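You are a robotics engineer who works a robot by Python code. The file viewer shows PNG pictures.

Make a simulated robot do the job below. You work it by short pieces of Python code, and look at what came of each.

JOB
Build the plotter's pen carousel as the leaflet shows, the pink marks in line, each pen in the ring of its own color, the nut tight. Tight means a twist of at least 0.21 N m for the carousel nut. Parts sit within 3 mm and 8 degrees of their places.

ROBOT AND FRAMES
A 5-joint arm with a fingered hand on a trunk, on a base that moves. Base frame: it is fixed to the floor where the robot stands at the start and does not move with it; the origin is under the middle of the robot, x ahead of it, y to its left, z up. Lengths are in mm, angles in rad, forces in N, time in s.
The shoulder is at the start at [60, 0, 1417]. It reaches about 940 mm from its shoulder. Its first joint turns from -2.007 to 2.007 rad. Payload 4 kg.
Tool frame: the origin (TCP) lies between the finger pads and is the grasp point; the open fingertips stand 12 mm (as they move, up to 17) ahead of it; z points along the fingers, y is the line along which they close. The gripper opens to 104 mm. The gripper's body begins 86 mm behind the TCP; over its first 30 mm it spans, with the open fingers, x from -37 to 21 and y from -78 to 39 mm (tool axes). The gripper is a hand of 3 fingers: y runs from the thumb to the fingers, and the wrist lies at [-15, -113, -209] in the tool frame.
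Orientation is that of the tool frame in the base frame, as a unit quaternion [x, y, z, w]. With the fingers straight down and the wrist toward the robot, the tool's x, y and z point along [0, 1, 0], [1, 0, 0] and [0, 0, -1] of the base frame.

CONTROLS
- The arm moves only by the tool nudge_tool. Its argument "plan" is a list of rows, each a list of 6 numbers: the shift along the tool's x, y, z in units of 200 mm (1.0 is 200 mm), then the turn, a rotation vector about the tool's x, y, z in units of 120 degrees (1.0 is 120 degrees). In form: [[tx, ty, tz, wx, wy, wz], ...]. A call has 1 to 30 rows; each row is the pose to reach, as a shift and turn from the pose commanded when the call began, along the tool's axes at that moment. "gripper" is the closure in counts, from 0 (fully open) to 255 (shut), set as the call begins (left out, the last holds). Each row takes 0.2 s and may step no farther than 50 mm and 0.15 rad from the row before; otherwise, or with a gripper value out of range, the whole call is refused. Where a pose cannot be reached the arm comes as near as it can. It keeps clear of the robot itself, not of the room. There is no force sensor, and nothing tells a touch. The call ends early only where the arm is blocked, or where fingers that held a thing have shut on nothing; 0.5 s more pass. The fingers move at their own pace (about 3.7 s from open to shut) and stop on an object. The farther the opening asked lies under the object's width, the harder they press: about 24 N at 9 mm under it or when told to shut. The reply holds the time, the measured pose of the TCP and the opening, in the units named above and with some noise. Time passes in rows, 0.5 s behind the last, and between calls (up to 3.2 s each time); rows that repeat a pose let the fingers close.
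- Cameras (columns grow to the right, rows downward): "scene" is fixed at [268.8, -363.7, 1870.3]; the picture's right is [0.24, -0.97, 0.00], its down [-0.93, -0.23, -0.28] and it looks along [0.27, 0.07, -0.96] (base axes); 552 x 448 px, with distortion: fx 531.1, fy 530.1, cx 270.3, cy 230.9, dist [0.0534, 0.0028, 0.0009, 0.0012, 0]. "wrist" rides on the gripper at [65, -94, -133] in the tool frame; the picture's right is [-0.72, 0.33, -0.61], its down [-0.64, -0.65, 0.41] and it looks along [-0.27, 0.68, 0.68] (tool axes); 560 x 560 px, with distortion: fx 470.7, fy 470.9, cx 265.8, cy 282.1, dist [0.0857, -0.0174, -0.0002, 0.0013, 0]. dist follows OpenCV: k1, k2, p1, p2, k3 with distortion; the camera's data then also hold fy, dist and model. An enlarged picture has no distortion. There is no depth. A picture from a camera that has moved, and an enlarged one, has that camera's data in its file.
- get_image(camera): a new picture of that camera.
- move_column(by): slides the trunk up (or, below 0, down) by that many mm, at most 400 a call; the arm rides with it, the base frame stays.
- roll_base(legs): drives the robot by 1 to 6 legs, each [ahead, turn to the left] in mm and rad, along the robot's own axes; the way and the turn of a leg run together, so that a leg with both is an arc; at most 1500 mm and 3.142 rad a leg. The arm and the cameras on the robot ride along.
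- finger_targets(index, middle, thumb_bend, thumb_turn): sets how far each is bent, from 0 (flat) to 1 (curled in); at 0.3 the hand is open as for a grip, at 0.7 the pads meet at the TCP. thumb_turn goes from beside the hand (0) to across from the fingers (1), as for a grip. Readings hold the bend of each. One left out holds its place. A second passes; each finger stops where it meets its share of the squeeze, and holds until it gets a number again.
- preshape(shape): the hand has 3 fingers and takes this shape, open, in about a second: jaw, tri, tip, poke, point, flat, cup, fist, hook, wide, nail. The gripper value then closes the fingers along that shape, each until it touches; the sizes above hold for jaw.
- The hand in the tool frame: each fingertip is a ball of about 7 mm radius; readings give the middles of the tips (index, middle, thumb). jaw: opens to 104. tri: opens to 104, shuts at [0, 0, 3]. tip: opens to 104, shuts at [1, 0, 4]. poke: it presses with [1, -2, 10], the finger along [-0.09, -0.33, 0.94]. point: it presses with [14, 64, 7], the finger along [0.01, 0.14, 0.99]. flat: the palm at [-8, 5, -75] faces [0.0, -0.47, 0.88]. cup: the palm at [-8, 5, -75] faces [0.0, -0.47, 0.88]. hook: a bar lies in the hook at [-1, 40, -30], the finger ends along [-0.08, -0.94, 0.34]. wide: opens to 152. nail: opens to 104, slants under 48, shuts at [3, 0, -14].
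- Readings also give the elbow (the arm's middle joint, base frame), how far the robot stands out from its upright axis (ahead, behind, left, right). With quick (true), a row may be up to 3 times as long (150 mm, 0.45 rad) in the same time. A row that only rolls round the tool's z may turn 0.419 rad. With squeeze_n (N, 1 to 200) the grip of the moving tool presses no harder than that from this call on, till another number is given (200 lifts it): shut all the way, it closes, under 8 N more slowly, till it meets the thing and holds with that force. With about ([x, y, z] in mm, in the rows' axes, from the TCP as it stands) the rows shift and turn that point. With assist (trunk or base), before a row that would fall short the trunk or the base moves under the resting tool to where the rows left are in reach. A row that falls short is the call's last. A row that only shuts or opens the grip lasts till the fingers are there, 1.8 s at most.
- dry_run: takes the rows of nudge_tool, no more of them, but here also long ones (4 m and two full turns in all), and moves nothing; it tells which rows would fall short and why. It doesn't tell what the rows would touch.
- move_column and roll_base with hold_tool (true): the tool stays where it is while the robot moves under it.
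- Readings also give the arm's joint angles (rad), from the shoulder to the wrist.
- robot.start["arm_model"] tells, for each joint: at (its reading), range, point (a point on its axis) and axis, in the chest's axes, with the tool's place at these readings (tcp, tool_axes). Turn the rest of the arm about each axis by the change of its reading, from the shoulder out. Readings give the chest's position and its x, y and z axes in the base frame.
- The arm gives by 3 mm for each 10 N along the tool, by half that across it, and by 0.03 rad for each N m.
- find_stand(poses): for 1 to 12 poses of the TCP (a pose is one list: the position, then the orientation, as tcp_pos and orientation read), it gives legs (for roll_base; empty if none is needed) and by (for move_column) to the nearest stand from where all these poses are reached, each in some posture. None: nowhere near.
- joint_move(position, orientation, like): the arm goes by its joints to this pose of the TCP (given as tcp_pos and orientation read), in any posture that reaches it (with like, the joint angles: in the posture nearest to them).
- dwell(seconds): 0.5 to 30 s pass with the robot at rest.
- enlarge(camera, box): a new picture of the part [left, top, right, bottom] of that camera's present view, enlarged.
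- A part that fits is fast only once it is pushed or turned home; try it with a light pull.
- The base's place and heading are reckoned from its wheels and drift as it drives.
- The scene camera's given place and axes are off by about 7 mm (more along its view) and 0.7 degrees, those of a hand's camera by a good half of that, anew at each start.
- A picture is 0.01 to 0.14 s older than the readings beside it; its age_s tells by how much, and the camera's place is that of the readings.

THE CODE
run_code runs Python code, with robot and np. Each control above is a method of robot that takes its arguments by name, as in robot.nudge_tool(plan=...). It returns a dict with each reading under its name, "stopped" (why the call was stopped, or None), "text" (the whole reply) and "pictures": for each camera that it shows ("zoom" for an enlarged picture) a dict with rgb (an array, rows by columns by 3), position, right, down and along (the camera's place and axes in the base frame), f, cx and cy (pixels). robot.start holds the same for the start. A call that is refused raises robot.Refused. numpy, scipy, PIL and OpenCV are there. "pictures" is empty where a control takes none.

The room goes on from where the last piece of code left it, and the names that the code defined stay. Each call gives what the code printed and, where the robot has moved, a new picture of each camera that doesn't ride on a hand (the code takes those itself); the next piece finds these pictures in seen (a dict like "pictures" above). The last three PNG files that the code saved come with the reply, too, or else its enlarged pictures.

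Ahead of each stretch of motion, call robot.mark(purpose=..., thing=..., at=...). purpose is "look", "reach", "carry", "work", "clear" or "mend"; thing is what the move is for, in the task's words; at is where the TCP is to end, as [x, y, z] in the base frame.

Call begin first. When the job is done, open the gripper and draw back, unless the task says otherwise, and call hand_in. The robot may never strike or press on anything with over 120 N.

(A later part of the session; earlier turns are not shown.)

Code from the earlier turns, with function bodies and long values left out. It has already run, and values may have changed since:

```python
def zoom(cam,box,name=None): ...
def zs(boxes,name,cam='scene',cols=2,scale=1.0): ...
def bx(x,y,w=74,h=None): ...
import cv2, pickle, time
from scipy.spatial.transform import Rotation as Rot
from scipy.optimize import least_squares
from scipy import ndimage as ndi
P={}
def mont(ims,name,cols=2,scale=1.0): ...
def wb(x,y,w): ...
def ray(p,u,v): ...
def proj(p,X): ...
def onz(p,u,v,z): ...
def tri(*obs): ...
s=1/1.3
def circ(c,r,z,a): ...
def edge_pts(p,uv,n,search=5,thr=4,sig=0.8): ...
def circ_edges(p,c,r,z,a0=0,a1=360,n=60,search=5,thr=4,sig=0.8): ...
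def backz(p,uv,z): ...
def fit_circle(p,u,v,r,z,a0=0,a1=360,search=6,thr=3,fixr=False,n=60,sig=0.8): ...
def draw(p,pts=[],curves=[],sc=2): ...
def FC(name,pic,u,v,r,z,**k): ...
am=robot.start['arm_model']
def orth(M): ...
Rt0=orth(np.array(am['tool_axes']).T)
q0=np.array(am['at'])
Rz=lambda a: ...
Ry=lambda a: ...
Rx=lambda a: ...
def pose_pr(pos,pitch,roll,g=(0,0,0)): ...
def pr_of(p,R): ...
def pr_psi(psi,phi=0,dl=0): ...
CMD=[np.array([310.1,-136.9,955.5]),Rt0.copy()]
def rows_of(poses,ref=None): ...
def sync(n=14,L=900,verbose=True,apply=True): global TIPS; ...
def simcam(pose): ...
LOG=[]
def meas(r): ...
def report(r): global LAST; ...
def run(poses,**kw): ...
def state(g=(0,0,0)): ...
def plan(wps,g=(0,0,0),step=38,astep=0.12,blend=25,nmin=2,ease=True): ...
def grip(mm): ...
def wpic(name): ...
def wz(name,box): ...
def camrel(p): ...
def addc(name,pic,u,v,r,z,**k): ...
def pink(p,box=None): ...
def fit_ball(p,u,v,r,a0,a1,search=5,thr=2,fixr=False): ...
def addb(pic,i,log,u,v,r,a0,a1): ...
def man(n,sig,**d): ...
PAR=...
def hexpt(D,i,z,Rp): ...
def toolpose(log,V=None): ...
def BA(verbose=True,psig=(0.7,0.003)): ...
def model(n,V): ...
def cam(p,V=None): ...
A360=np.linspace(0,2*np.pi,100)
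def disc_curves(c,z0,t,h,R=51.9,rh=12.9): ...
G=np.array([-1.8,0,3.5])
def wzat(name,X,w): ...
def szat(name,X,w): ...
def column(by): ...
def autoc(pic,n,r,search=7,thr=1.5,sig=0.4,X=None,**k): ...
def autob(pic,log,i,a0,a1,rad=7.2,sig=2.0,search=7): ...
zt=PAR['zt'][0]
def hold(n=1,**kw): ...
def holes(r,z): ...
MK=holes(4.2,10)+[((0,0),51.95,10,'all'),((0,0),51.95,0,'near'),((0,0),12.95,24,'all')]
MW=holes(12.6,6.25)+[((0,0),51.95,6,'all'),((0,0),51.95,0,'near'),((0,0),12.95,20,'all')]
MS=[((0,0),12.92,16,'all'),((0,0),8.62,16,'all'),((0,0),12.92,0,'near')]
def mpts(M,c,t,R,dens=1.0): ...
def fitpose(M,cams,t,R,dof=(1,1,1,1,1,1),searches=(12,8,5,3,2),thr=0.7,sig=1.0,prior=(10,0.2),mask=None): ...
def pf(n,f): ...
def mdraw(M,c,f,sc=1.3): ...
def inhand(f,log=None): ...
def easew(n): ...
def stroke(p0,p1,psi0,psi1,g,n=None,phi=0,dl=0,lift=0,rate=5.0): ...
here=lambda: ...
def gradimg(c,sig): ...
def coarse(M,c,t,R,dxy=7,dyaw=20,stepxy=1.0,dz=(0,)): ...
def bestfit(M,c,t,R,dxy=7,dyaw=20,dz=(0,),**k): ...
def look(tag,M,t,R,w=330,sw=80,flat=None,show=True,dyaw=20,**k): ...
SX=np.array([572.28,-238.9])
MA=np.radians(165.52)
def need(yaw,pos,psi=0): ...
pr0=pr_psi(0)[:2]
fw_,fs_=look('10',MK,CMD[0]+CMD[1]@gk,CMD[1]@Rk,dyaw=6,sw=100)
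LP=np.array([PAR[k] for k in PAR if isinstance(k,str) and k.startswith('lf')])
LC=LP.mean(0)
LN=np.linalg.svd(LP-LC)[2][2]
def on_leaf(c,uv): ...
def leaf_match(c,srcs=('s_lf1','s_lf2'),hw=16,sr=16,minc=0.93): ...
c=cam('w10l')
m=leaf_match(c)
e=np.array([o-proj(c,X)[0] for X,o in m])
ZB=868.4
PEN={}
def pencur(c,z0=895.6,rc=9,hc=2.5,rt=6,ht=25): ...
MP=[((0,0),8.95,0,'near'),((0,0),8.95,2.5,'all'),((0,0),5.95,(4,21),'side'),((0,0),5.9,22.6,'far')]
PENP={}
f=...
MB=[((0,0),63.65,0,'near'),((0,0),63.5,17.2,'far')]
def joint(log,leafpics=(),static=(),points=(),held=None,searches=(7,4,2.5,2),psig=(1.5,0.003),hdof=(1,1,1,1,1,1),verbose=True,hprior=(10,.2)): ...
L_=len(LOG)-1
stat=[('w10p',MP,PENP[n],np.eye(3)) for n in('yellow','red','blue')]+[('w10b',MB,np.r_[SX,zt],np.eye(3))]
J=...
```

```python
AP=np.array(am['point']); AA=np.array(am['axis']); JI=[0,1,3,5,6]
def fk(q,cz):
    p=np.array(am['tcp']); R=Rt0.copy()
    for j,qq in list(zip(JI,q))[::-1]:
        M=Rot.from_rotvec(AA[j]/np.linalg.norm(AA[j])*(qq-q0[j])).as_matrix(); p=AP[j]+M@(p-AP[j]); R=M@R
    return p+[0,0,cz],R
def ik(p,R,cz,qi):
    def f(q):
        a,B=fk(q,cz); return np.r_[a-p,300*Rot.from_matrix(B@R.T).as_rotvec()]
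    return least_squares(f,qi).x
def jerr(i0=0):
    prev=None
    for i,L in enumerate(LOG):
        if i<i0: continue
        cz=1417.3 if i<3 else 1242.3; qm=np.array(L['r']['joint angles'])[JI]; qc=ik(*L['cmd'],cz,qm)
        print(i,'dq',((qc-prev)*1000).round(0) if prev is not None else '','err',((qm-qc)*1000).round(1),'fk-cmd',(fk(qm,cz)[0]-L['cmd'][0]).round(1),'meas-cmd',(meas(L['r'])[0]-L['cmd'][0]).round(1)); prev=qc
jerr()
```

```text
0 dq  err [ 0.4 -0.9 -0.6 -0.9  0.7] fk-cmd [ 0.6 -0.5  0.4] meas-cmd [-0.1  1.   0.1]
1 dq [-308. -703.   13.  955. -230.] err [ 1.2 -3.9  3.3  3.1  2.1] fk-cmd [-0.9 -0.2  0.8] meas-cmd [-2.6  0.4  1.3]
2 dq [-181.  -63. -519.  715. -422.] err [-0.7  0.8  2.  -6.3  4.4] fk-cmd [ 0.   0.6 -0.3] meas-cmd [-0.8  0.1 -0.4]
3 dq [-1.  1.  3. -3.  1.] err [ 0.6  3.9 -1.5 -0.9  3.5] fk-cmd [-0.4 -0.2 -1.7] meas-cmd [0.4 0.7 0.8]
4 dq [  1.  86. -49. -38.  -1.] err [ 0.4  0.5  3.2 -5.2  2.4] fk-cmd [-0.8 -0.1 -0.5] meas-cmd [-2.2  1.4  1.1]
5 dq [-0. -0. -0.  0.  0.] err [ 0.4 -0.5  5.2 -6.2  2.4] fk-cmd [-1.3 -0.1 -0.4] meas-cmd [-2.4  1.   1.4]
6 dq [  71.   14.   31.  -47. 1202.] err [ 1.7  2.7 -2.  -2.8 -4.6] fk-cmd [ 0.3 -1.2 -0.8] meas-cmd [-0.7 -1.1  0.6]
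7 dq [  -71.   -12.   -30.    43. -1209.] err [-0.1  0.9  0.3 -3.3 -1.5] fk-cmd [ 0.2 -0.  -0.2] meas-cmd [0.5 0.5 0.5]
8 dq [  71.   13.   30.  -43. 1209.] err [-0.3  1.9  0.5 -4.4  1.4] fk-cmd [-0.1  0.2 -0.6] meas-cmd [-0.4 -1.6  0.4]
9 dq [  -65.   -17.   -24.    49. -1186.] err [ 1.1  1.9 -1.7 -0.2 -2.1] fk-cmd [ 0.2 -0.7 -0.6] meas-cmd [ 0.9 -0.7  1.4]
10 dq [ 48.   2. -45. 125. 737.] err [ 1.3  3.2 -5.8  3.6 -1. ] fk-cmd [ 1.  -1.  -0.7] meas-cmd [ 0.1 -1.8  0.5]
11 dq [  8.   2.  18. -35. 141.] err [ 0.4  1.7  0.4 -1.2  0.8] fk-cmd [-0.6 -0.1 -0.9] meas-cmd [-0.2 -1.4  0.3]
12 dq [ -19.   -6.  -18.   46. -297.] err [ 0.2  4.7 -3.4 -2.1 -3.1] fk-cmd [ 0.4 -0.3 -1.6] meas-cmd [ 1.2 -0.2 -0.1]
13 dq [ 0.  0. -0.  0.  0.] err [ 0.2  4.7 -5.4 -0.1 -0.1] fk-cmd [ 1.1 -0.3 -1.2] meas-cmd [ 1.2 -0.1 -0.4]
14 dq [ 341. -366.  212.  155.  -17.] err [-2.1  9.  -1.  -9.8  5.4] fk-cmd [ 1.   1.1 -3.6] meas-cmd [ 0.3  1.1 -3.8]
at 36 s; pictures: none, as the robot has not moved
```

```python
cnt=[10]
def survey(M,th,Rh,w=330,sw=100,pens=('yellow','red','blue'),extra=(),show=True,dyaw=4,dxy=4,hdof=(1,1,1,1,1,1),scene=True,base=True,leaf=True):
    cnt[0]+=1; tag=str(cnt[0]); L_=len(LOG)-1
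    pp,Rr=toolpose(L_); t=pp+Rr@th; R=Rr@Rh; zc=np.mean([np.mean(m[2]) for m in M])
    wzat('w'+tag,t+R@[0,0,zc],w); szat('s'+tag,t+R@[0,0,zc],sw); stat=[]; lp=[]
    if leaf: wzat('wl'+tag,PAR['lf3']*.4+PAR['lf7']*.6+[5,10,8],200); lp=['wl'+tag]
    if pens: wzat('wp'+tag,np.mean([PENP[n] for n in pens],0)+[0,0,10],140); stat+=[('wp'+tag,MP,PENP[n],np.eye(3)) for n in pens]
    if base or extra: wzat('wb'+tag,[*SX,880],380)
    if base: stat+=[('wb'+tag,MB,np.r_[SX,zt],np.eye(3))]
    stat+=[('wb'+tag,*e) for e in extra]
    joint(L_,lp,stat,verbose=False)
    pp,Rr=toolpose(L_); f=bestfit(M,cam('w'+tag),pp+Rr@th,Rr@Rh,dxy=dxy,dyaw=dyaw,dz=(-2,0,2),dof=hdof)
    J=joint(L_,lp,stat,held=(M,['w'+tag]+(['s'+tag] if scene else []),f['t'],f['R']),hdof=hdof)
    print('offset from shaft',J['t'][:2]-SX,'fit',f['n'],f['N'])
    if show: mont([mdraw(M,cam('w'+tag),J),mdraw(M,cam('s'+tag),J)],'a.png')
    return J
st=state(J['th']); pr=(st[3]-np.radians(.5),st[4])
aim=SX-[0.5,1.1]
r=run(plan([[*aim,962.5,*pr]],J['th'],step=6))
J=survey(MK,J['th'],J['Rh']); jerr(len(LOG)-2)
```

```text
t 37.5 stopped None tcp [ 572.3 -234.2  984.6] err [ 0.225  1.344 -1.124] rot [-0.01  -0.3   -0.048] open 17.8 bend [0.63, 0.62, 0.64, 1.0] tips [[6.2, 15.9, 4.0], [-11.3, 17.6, 4.0], [0.5, -16.6, 3.7]] chest [-0.7, -0.2, 1243.3]
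true-cmd [-0.353  2.014 -1.206] +- [0.08 0.08 0.23] rot [-0.183 -0.386 -0.023] meas-cmd [ 0.225  1.344 -1.124] inl 1113 1157
held [ 571.584 -238.127  961.247] yaw 163.88 tilt [0.289 1.026] in tool [-3.964  1.47  23.341]
offset from shaft [-0.696  0.773] fit 323 373
14 dq  err [-2.1  9.  -1.  -9.8  5.4] fk-cmd [ 1.   1.1 -3.6] meas-cmd [ 0.3  1.1 -3.8]
15 dq [  1.  41.   0. -50.   0.] err [ -0.7   1.    5.7 -12.8   1.4] fk-cmd [-0.2  0.6 -0.9] meas-cmd [ 0.2  1.3 -1.1]
at 38 s; pictures: scene, a.png
```

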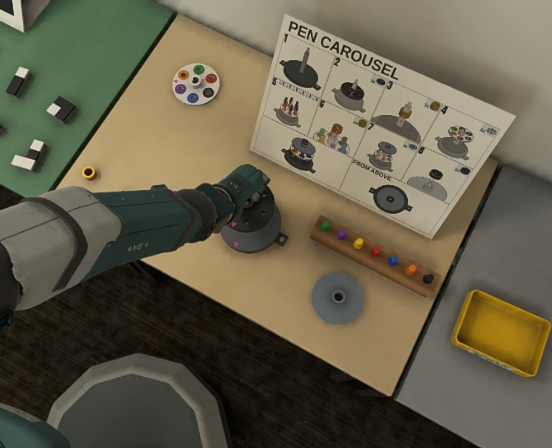

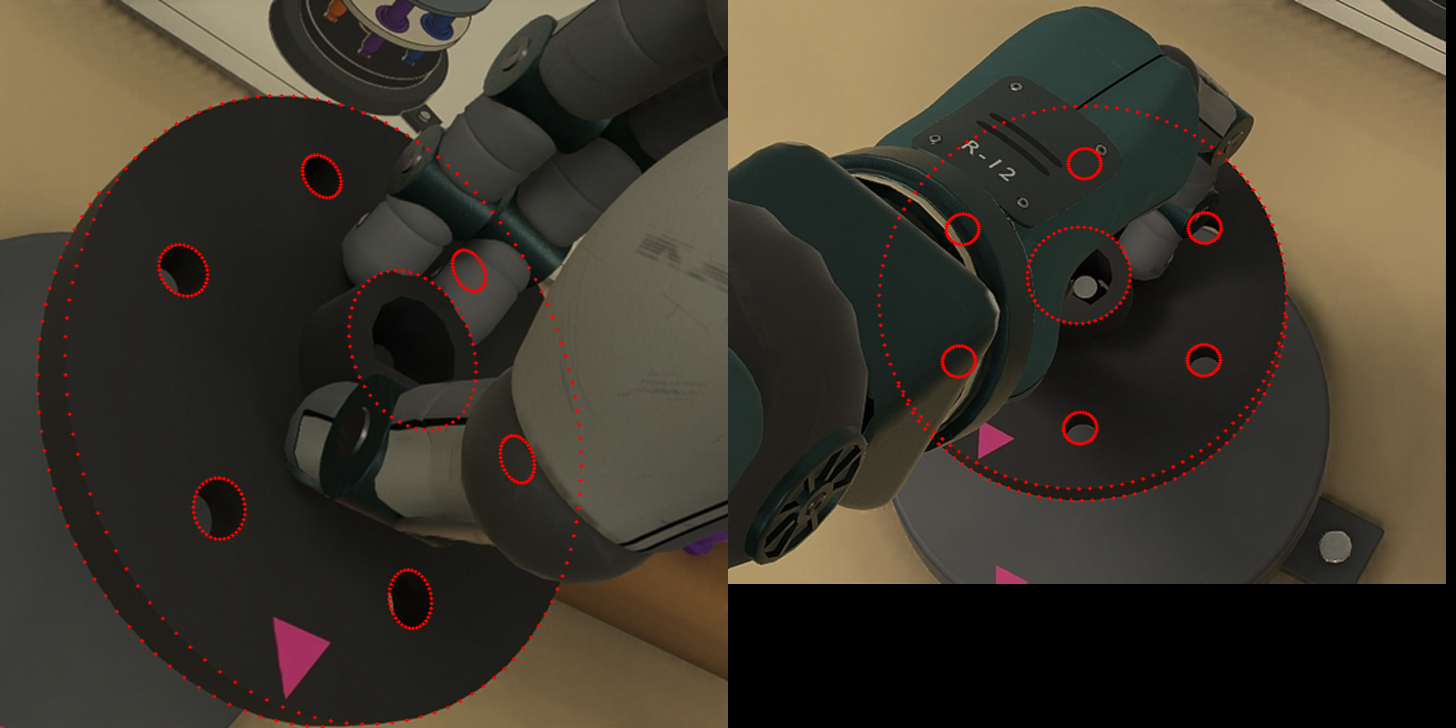

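```python
def shift(d,g,n=None,step=4,dp=0,**kw):
    st=state(g); return run(plan([st+np.r_[d,dp,0]],g,step=step,nmin=n or 2),**kw)
r=shift([0.7,-0.85,-3.4],J['th'])
J=survey(MK,J['th'],J['Rh'],show=False)
```

```text
t 38.6 stopped None tcp [ 573.4 -235.9  981.3] err [ 0.621  0.494 -1.024] rot [-0.01  -0.3   -0.002] open 17.8 bend [0.63, 0.62, 0.64, 1.0] tips [[6.2, 15.9, 4.0], [-11.3, 17.6, 4.0], [0.5, -16.6, 3.7]] chest [-0.8, -0.2, 1243.3]
true-cmd [ 0.075  1.292 -1.16 ] +- [0.08 0.08 0.24] rot [-0.2   -0.364 -0.003] meas-cmd [ 0.621  0.494 -1.024] inl 1098 1150
held [ 572.703 -239.674  957.925] yaw 163.84 tilt [0.304 1.03 ] in tool [-3.937  1.455 23.31 ]
offset from shaft [ 0.423 -0.774] fit 326 368
at 39 s; pictures: scene, 218_zoom.png, 219_zoom.png, 220_zoom.png
```

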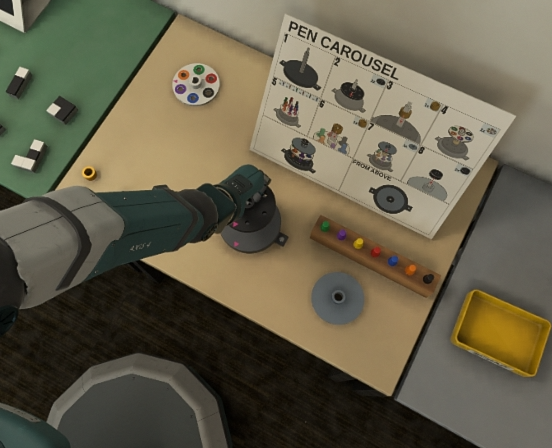

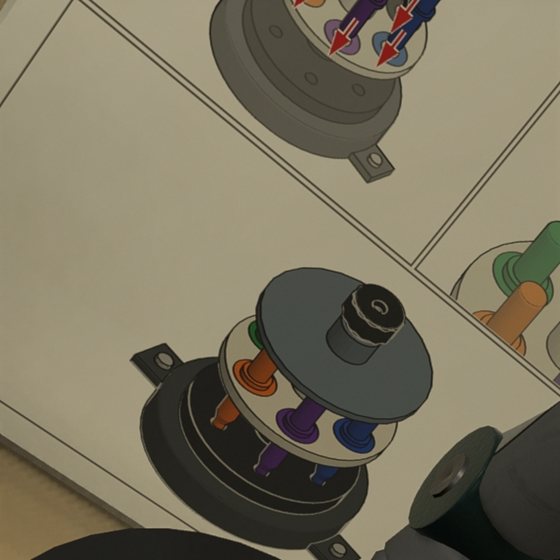

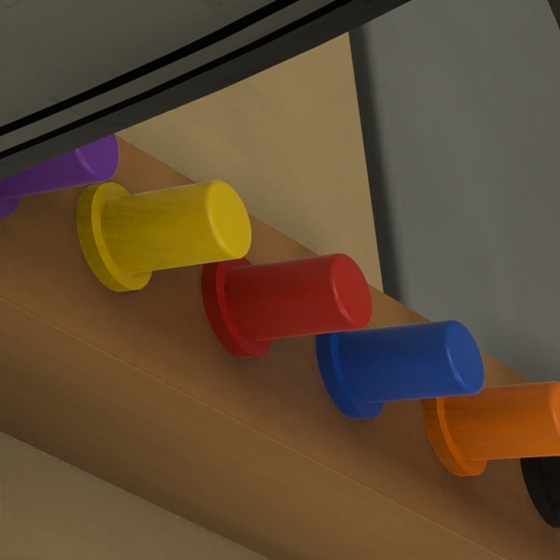

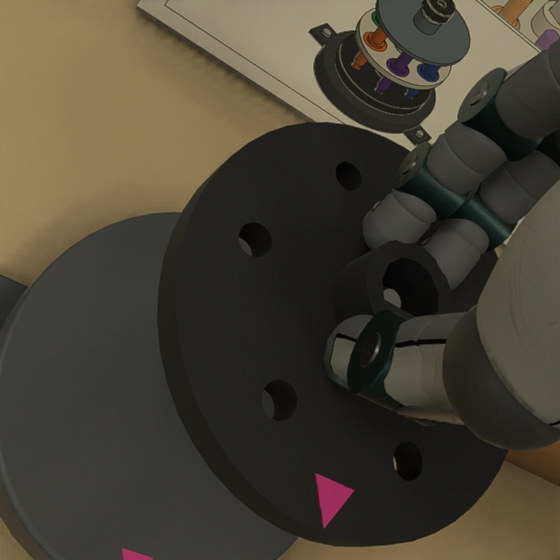

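```python
st=state(J['th'])
def rel(ds,g,**kw):
    st=state(g); return run([pose_pr(st[:3]+d[:3],st[3]+(np.radians(d[3]) if len(d)>3 else 0),st[4]+(np.radians(d[4]) if len(d)>4 else 0),g)[:2] for d in map(np.array,ds)],**kw)
r=rel([[-.3,.6,-.7],[-.4,.8,-1.7],[-.4,.8,-3],[-.4,.8,-4.2]],J['th'])
J=survey(MK,J['th'],J['Rh'])
```

```text
t 39.7 stopped None tcp [ 572.  -235.1  977.9] err [-0.374  0.494 -0.224] rot [-0.01  -0.3   -0.057] open 17.8 bend [0.63, 0.62, 0.64, 1.0] tips [[6.2, 15.9, 4.0], [-11.3, 17.6, 4.0], [0.5, -16.6, 3.7]] chest [-0.7, -0.2, 1243.3]
true-cmd [-0.137  1.133 -0.355] +- [0.08 0.08 0.23] rot [-0.194 -0.352 -0.056] meas-cmd [-0.374  0.494 -0.224] inl 1132 1181
held [ 572.073 -238.998  954.539] yaw 163.85 tilt [0.305 0.944] in tool [-3.911  1.432 23.3  ]
offset from shaft [-0.207 -0.098] fit 330 373
at 40 s; pictures: scene, a.png
```

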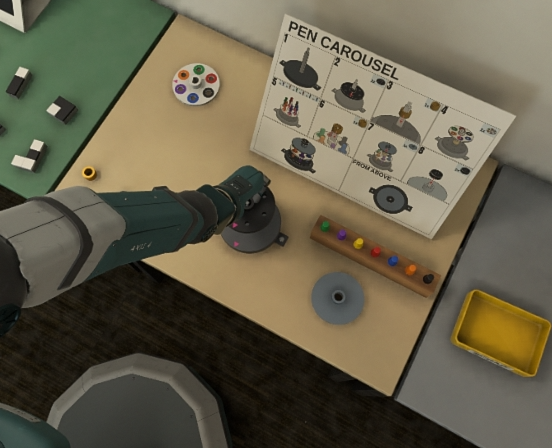

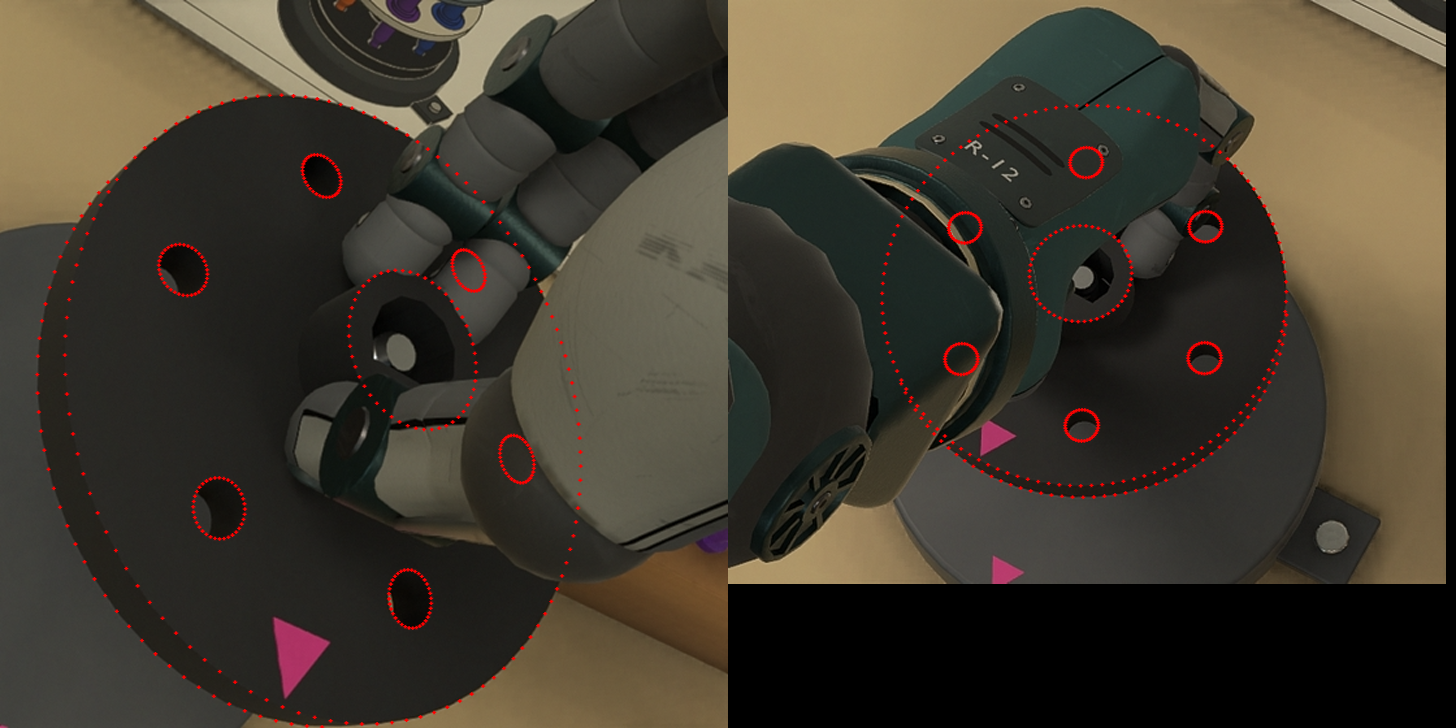

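```python
dz=881.5-J['t'][2]
r=shift([0,0,dz],J['th'],step=9)
J=survey(MK,J['th'],J['Rh'],pens=())
wpic('tmp'); mont([P['tmp']['rgb']],'b.png',cols=1,scale=1.6)
```

```text
t 42.2 stopped None tcp [ 573.9 -236.1  904.8] err [ 1.526 -0.506 -0.285] rot [-0.01  -0.3   -0.057] open 17.4 bend [0.63, 0.62, 0.64, 1.0] tips [[6.2, 15.9, 4.0], [-11.8, 16.9, 4.2], [-0.2, -17.3, 3.4]] chest [-0.7, -0.3, 1243.3]
true-cmd [0.819 1.093 0.43 ] +- [0.09 0.08 0.27] rot [-0.012 -0.175 -0.021] meas-cmd [ 1.526 -0.506 -0.285] inl 824 858
held [ 572.573 -238.859  882.171] yaw 164.47 tilt [0.26  0.557] in tool [-3.981  1.037 23.397]
offset from shaft [0.293 0.041] fit 323 375
at 42 s; pictures: scene, a.png, b.png
```

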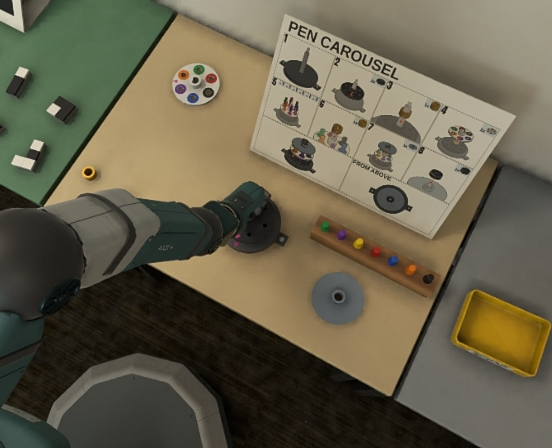

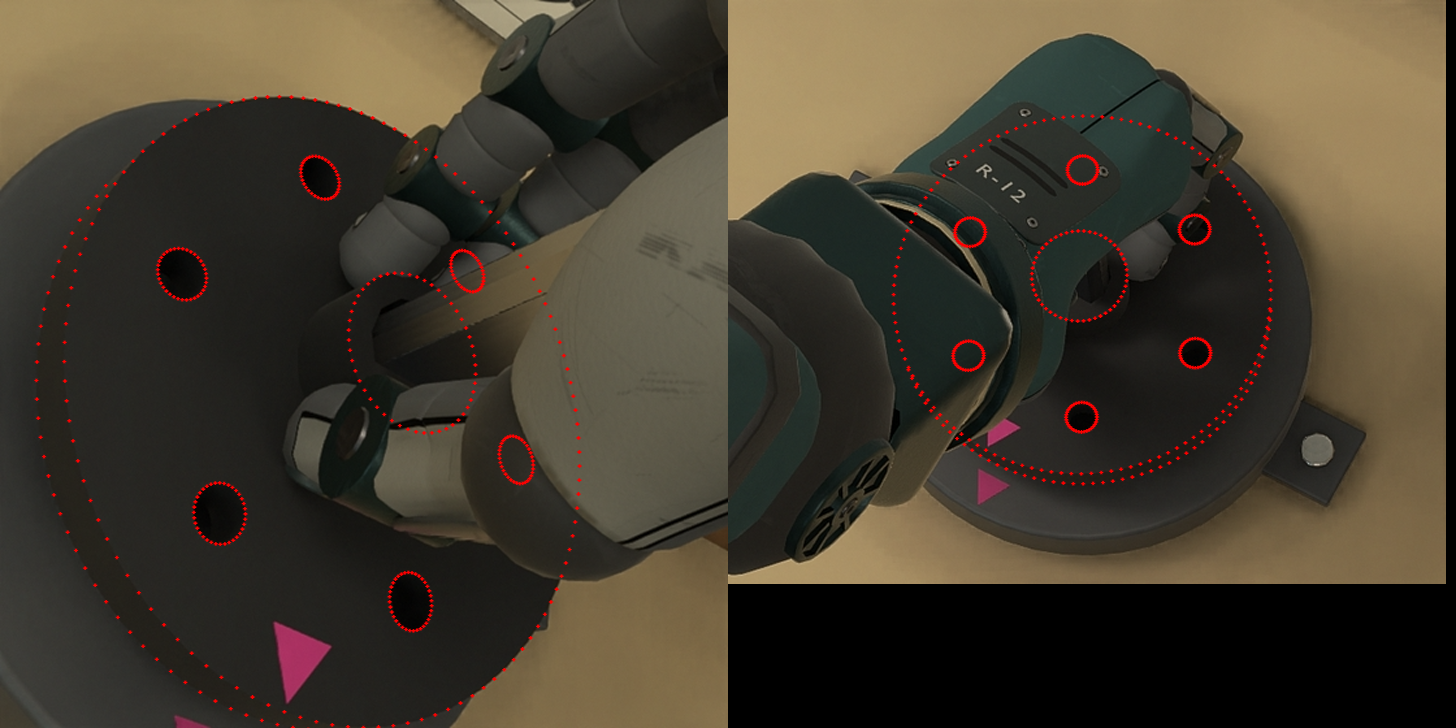

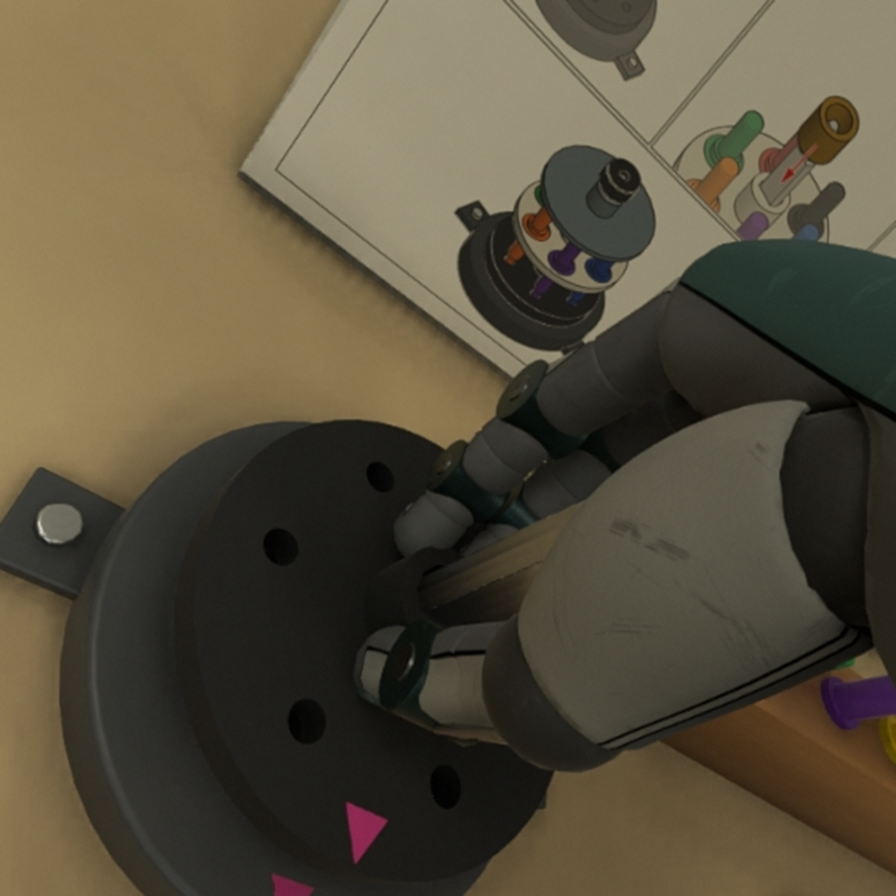

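```python
def plan(wps,g=(0,0,0),step=38,astep=0.12,blend=25,nmin=2,head=(.3,.65),tail=(.06,.16,.35,.65)):
    W=[state(g)]+[np.array(w,float) for w in wps]
    sc=np.array([1,1,1,step/astep,step/astep]); D=[W[0]]
    bl=np.broadcast_to(blend,(max(1,len(W)-2),))
    for i in range(1,len(W)-1):
        a,b,c=W[i-1],W[i],W[i+1]
        la=np.linalg.norm((b-a)*sc); lc=np.linalg.norm((c-b)*sc)
        s0=b+(a-b)*min(.5 if i>1 else 1,bl[i-1]/max(la,1e-6)); s1=b+(c-b)*min(.5 if i<len(W)-2 else 1,bl[i-1]/max(lc,1e-6))
        for t in np.linspace(0,1,9): D.append((1-t)**2*s0+2*t*(1-t)*b+t*t*s1)
    D.append(W[-1]); D=np.array(D)
    L=np.r_[0,np.cumsum(np.linalg.norm(np.diff(D,axis=0)*sc,axis=1))]; n=nmin
    while True:
        w=np.ones(n)
        for k,e in enumerate(head[:n]): w[k]=min(w[k],e)
        for k,e in enumerate(tail[:n]): w[-1-k]=min(w[-1-k],e)
        if L[-1]/w.sum()<=step: break
        n+=1
    ss=np.cumsum(w)/w.sum()*L[-1]
    X=np.stack([np.interp(ss,L,D[:,k]) for k in range(5)],1)
    return [pose_pr(x[:3],x[3],x[4],g)[:2] for x in X]
def shift(d,g,n=None,step=4,dp=0,**kw):
    st=state(g); return run(plan([st+np.r_[d,dp,0]],g,step=step,nmin=n or 2,tail=(.35,.7)),**kw)
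robot.mark(purpose='clear',thing='black carousel disc',at=[572,-236,905])
r=hold(1,gripper=grip(38))
wzat('tmpw',[*SX,880],380); szat('tmps',[*SX,880],92)
f=fitpose(MK,[cam('tmpw')],[*SX,ZB],Rz(MA)); pf('disc',f)
if f['t'][2]<871:
    sp=PAR['sp2']; robot.mark(purpose='reach',thing='first brass spacer',at=[float(sp[0]),float(sp[1]),865])
    st=state(G)
    r=run(plan([[st[0]+6,st[1]+22,925,*pr0],[*sp,925,*pr0],[*sp,zt+11,*pr0]],G,blend=(20,42),step=30))
    szat('s_k',[*SX,880],92); f=fitpose(MK,[cam('s_k')],[*SX,ZB],Rz(MA),dof=(1,1,0,1,1,1),searches=(5,3,2)); pf('disc seated',f); KP=(f['t'],f['R'])
    fw_,fs_=look('sp',MS,[*sp,zt],np.eye(3),w=200,sw=60,flat=zt,dyaw=0,dof=(1,1,1,1,1,0))
    mont([P['s_k']['rgb']],'b.png',cols=1,scale=1.3)
```

```text
t 43.4 stopped None tcp [ 573.8 -234.3  905. ] err [ 1.426  1.294 -0.085] rot [-0.009 -0.3   -0.118] open 35.8 bend [0.55, 0.55, 0.56, 1.0] tips [[5.8, 26.1, 3.6], [-10.6, 27.3, 3.8], [0.2, -26.8, 3.1]] chest [-0.8, -0.2, 1243.3]
disc [ 572.164 -239.391  867.28 ] yaw 165.29 tilt [ 0.066 -0.075] 339 384 0.3
t 46.3 stopped None tcp [524.  -80.4 863.7] err [ 0.381  0.23  -1.231] rot [-0.017 -0.161  0.089] open 35.8 bend [0.55, 0.55, 0.56, 1.0] tips [[5.8, 26.1, 3.6], [-10.6, 27.3, 3.8], [0.2, -26.8, 3.1]] chest [-0.9, -0.1, 1243.3]
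disc seated [ 572.28  -238.992  868.4  ] yaw 165.3 tilt [0.194 0.146] 403 423 0.23
wrist [523.81  -83.016 849.312] yaw 0.0 tilt [-0.105 -0.001] 104 107 0.28
scene [523.274 -82.367 850.431] yaw -10.71 tilt [0. 0.] 74 80 0.22
origin in tool [-2.452  0.484 15.004] tips r [26.917 28.03  27.408] z [11.392 11.196 11.914]
at 46 s; pictures: scene, a.png, b.png
```

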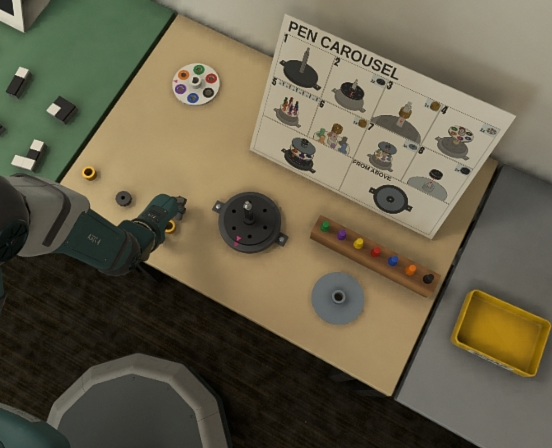

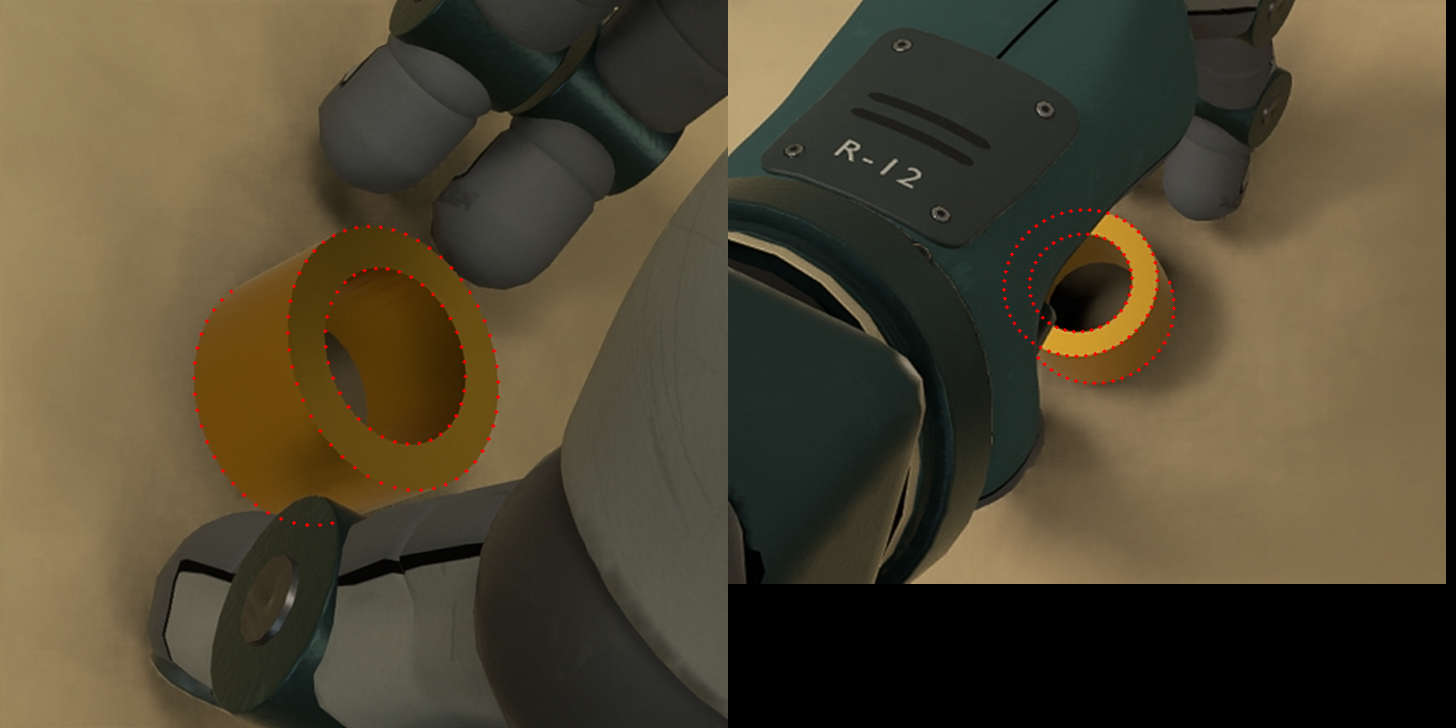

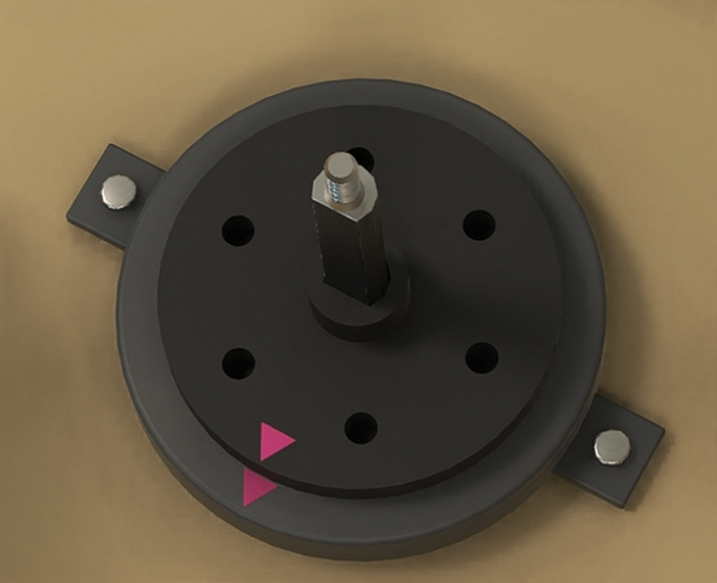

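```python
r=hold(1,gripper=255,squeeze_n=8)
fw_,fs_=look('sp',MS,[*sp,zt],np.eye(3),w=200,sw=60,flat=zt,dyaw=0,dof=(1,1,1,1,1,0),show=False)
th,Rh=inhand(fw_)
assert np.abs(fw_['tilt']).max()<2 and fw_['n']>70
robot.mark(purpose='carry',thing='first brass spacer onto the shaft',at=[572,-236,908])
st=state(th)
r=run(plan([[st[0],st[1],1005,*pr0],[*SX,1005,*pr0],[*SX,962,*pr0]],th,blend=(90,24),step=32))
EK=[(MK[:8],*KP)]
J=survey(MS,th,Rh,w=200,sw=60,dyaw=0,hdof=(1,1,1,1,1,0),extra=EK); jerr(len(LOG)-1)
```

```text
t 47.7 stopped None tcp [524.3 -80.9 864.2] err [ 0.681 -0.27  -0.731] rot [-0.017 -0.161  0.089] open 17.6 bend [0.61, 0.62, 0.64, 1.0] tips [[6.6, 18.0, 4.4], [-10.7, 18.2, 3.8], [0.7, -15.8, 2.8]] chest [-0.8, -0.1, 1243.3]
wrist [526.001 -83.781 849.378] yaw 0.0 tilt [ 1.251 -0.449] 74 94 0.3
scene [525.998 -83.41  850.431] yaw -4.51 tilt [0. 0.] 70 81 0.4
origin in tool [-2.544  2.587 15.191] tips r [17.709 17.348 18.97 ] z [11.135 11.793 11.929]
t 50.8 stopped None tcp [ 570.9 -234.   976. ] err [-0.186  1.474 -1.191] rot [-0.001  0.     0.12 ] open 18.3 bend [0.62, 0.62, 0.64, 1.0] tips [[5.7, 17.0, 4.5], [-10.7, 18.2, 3.8], [0.7, -15.8, 2.8]] chest [-0.8, -0.2, 1243.3]
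true-cmd [-0.003  1.382 -0.706] +- [0.05 0.05 0.12] rot [0.134 0.077 0.232] meas-cmd [-0.186  1.474 -1.191] inl 1014 1022
held [ 571.88  -236.895  961.573] yaw -14.35 tilt [ 0.323 -1.846] in tool [-2.191  1.98  14.904]
offset from shaft [-0.4    2.005] fit 77 93
22 dq  err [-1.5  4.2 -2.4 -0.7 -0. ] fk-cmd [ 0.5  0.7 -1.5] meas-cmd [-0.2  1.5 -1.2]
at 51 s; pictures: scene, a.png
```

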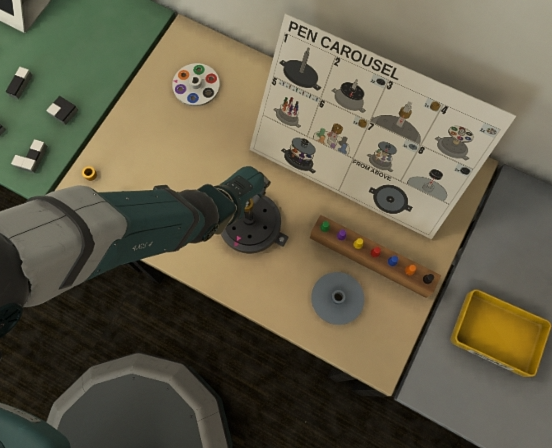

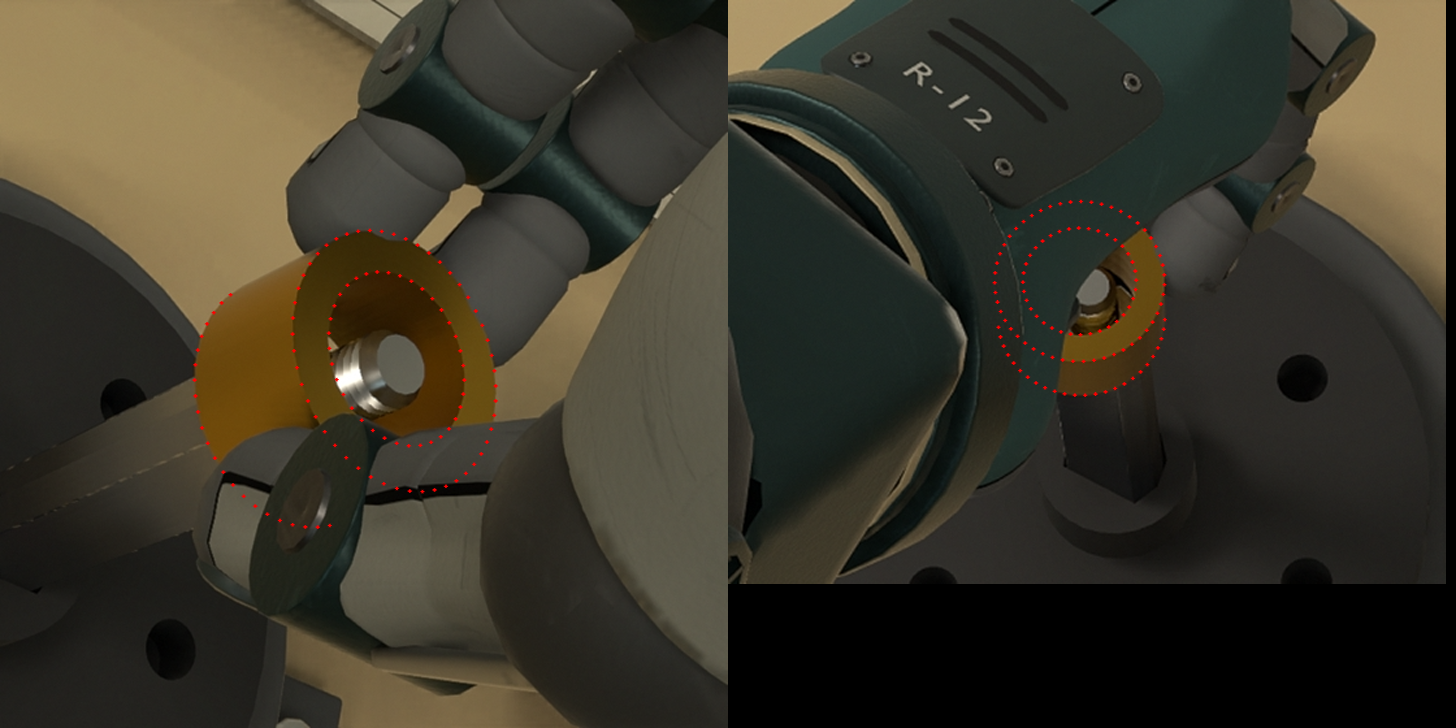

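```python
def radial(J): 
    al=pr_of(*CMD)[2]; return J['tilt']@[np.cos(al),np.sin(al)], J['tilt']@[-np.sin(al),np.cos(al)]
print(radial(J))
r=shift([0.4,-1.85,-3.3],J['th'],dp=-np.radians(radial(J)[0]),n=3)
kw=dict(w=200,sw=60,dyaw=0,hdof=(1,1,1,1,1,0),extra=EK)
J=survey(MS,J['th'],J['Rh'],**kw)
```

```text
(np.float64(1.1066935256227655), np.float64(-1.5125066770227558))
t 51.7 stopped None tcp [ 570.3 -236.1  973.9] err [-0.935  1.094  0.05 ] rot [0.149 0.24  0.015] open 18.3 bend [0.62, 0.62, 0.64, 1.0] tips [[5.7, 17.0, 4.5], [-10.7, 18.2, 3.8], [0.7, -15.8, 2.8]] chest [-0.8, -0.2, 1243.3]
true-cmd [-0.004  1.14  -0.178] +- [0.05 0.05 0.12] rot [ 0.209 -0.013  0.038] meas-cmd [-0.935  1.094  0.05 ] inl 1013 1019
held [ 572.334 -239.047  958.718] yaw -14.7 tilt [-0.82  -1.439] in tool [-2.242  2.049 14.986]
offset from shaft [ 0.054 -0.147] fit 79 93
at 52 s; pictures: scene, a.png
```

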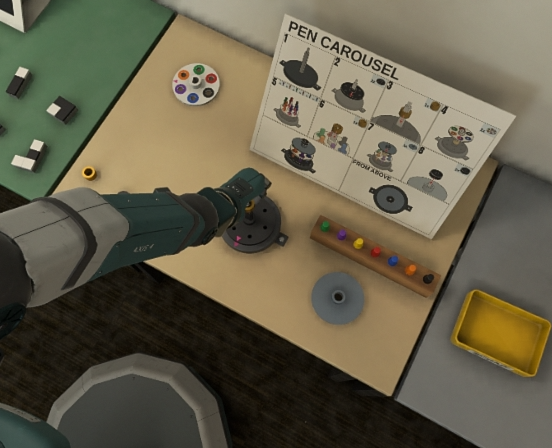

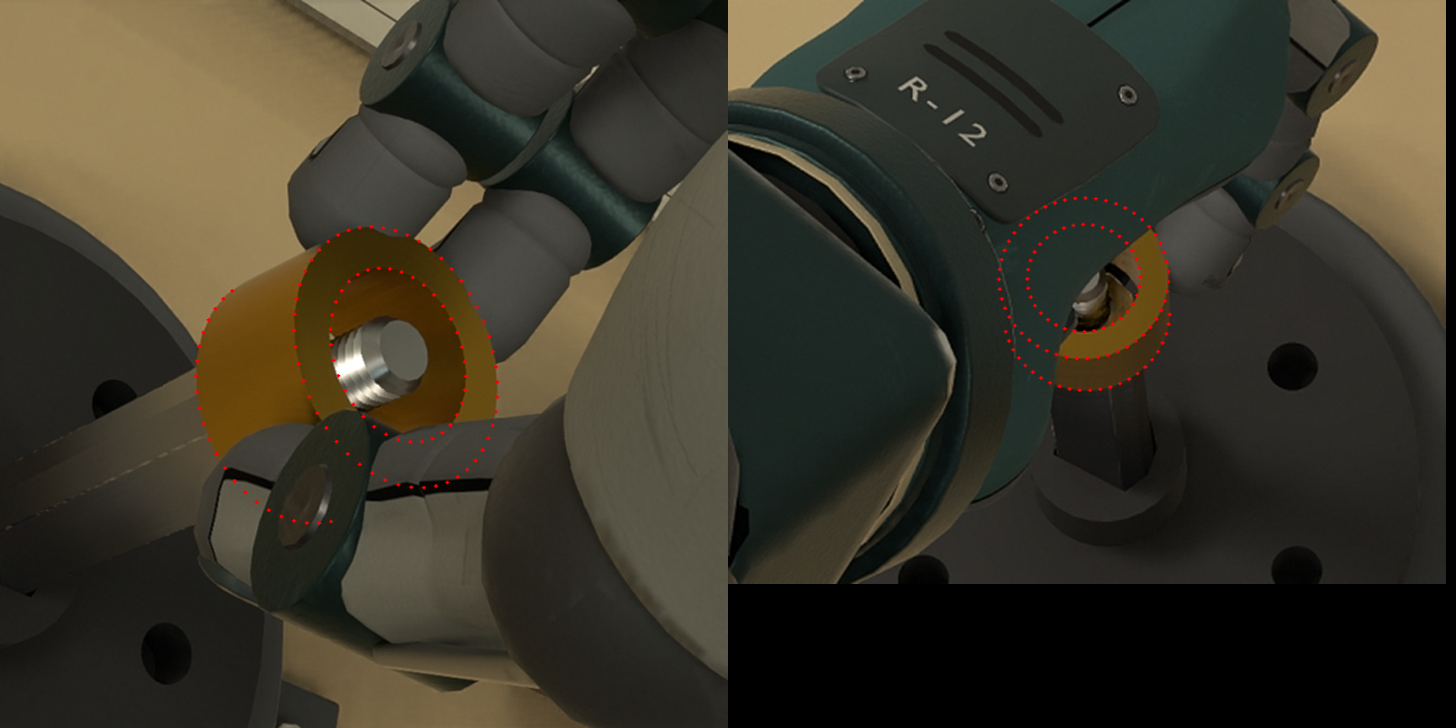

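```python
def slide(J,zend,first=(1,2.2,3.6,5.5,9),step=9,xy=(0,0)):
    D=J['t'][2]-zend; zs=list(first); tail=[D-4.5,D-1.5,D]
    n=max(1,int(np.ceil((tail[0]-zs[-1])/step))); zs+=list(np.linspace(zs[-1],tail[0],n+1)[1:-1])+tail
    return rel([[*xy,-z] for z in zs],J['th'])
r=slide(J,892.4)
J=survey(MS,J['th'],J['Rh'],pens=(),**kw)
Wp=PAR['W'].copy(); zw=zt+6+11.0
pw0=np.array([Wp[0],Wp[1],zw]); pw1=pw0+[-45,0,-0.3]
path=plan([[*(state(G)[:3]+[6,22,15]),*pr0],[pw0[0]-130,pw0[1]-20,935,*pr_psi(-14)[:2]],[*pw0[:2],915,*pr_psi(-27)[:2]],[*pw0,*pr_psi(-27)[:2]]],G,blend=(20,80,35),step=34)
print(len(path),robot.dry_run(plan=rows_of(path[::2]+stroke(pw0,pw1,-27,27,G)))['text'], need(np.degrees(Wp[2]),Wp))
```

```text
t 54.7 stopped None tcp [ 571.2 -236.6  907.2] err [-0.035  0.594 -0.332] rot [-0.009  0.277  0.014] open 19.1 bend [0.62, 0.63, 0.64, 1.0] tips [[5.7, 17.0, 4.5], [-11.2, 16.6, 3.6], [-0.1, -17.3, 3.0]] chest [-0.8, -0.1, 1243.3]
true-cmd [-0.557  0.853  0.211] +- [0.04 0.06 0.11] rot [-0.019  0.171 -0.085] meas-cmd [-0.035  0.594 -0.332] inl 654 672
held [ 571.792 -239.729  892.478] yaw -14.81 tilt [-0.553  0.075] in tool [-2.51   2.252 15.309]
offset from shaft [-0.488 -0.829] fit 63 82
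18 every row is in reach
fingertips at the last pose, as now bent (base frame): [[823.0, -28.0, 864.0], [830.0, -42.0, 871.0], [794.0, -47.0, 867.0]] 92.32750543753946
at 55 s; pictures: scene, a.png
```

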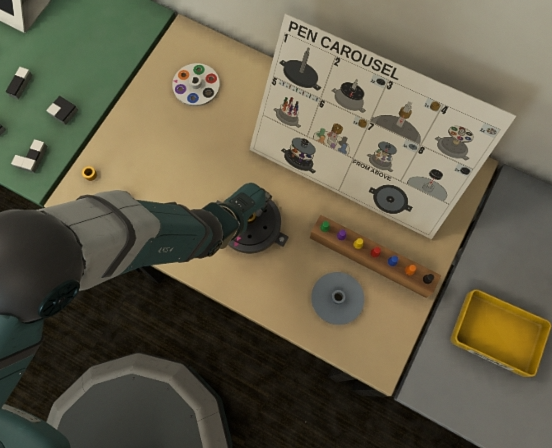

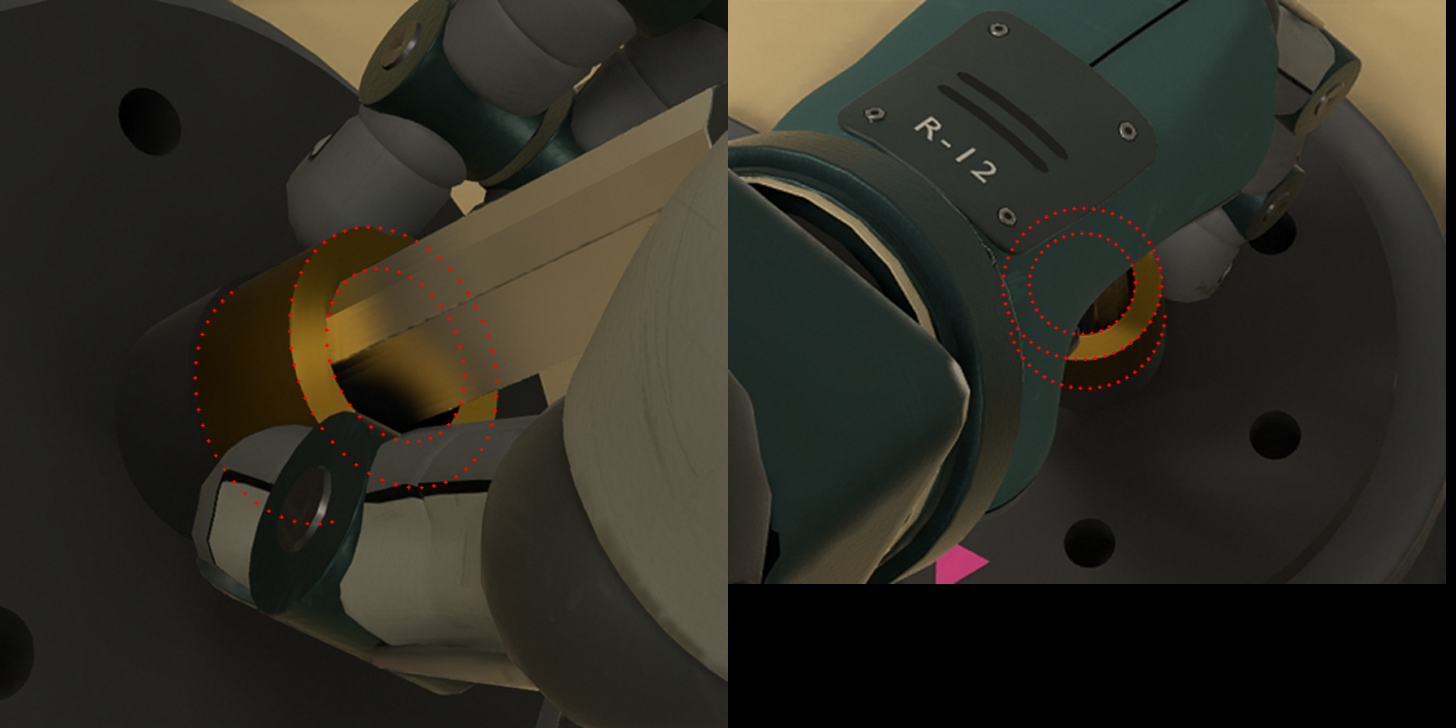

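```python
robot.mark(purpose='reach',thing='colour ring disc',at=[855,-42,871])
path=plan([[*(state(G)[:3]+[38,78,32]),*pr0],[*pw0[:2],925,*pr_psi(-27)[:2]],[*pw0,*pr_psi(-27)[:2]]],G,blend=(30,38),step=34)
r=run(here()+path,gripper=grip(38))
fw_,fs_=look('W1',MW,[*Wp[:2],zt],Rz(Wp[2]),flat=zt,dyaw=2)
szat('s_k',[*SX,890],60); mont([P['s_k']['rgb']],'b.png',cols=1)
```

```text
t 59.8 stopped None tcp [855.7 -40.7 871.7] err [-0.009  0.75   0.346] rot [-0.013 -0.075 -0.022] open 36.8 bend [0.55, 0.56, 0.56, 1.0] tips [[5.9, 25.6, 3.7], [-11.7, 25.7, 3.8], [-0.3, -26.8, 3.1]] chest [-1.0, 0.0, 1243.3]
wrist [856.768 -41.551 848.7  ] yaw 95.5 tilt [-0.072 -0.082] 377 432 0.34
scene [855.538 -41.651 850.431] yaw 95.56 tilt [0. 0.] 244 336 0.42
origin in tool [-8.616  1.139 21.14 ] tips r [25.367 26.323 27.956] z [21.673 14.85  19.84 ]
at 60 s; pictures: scene, a.png, b.png
```

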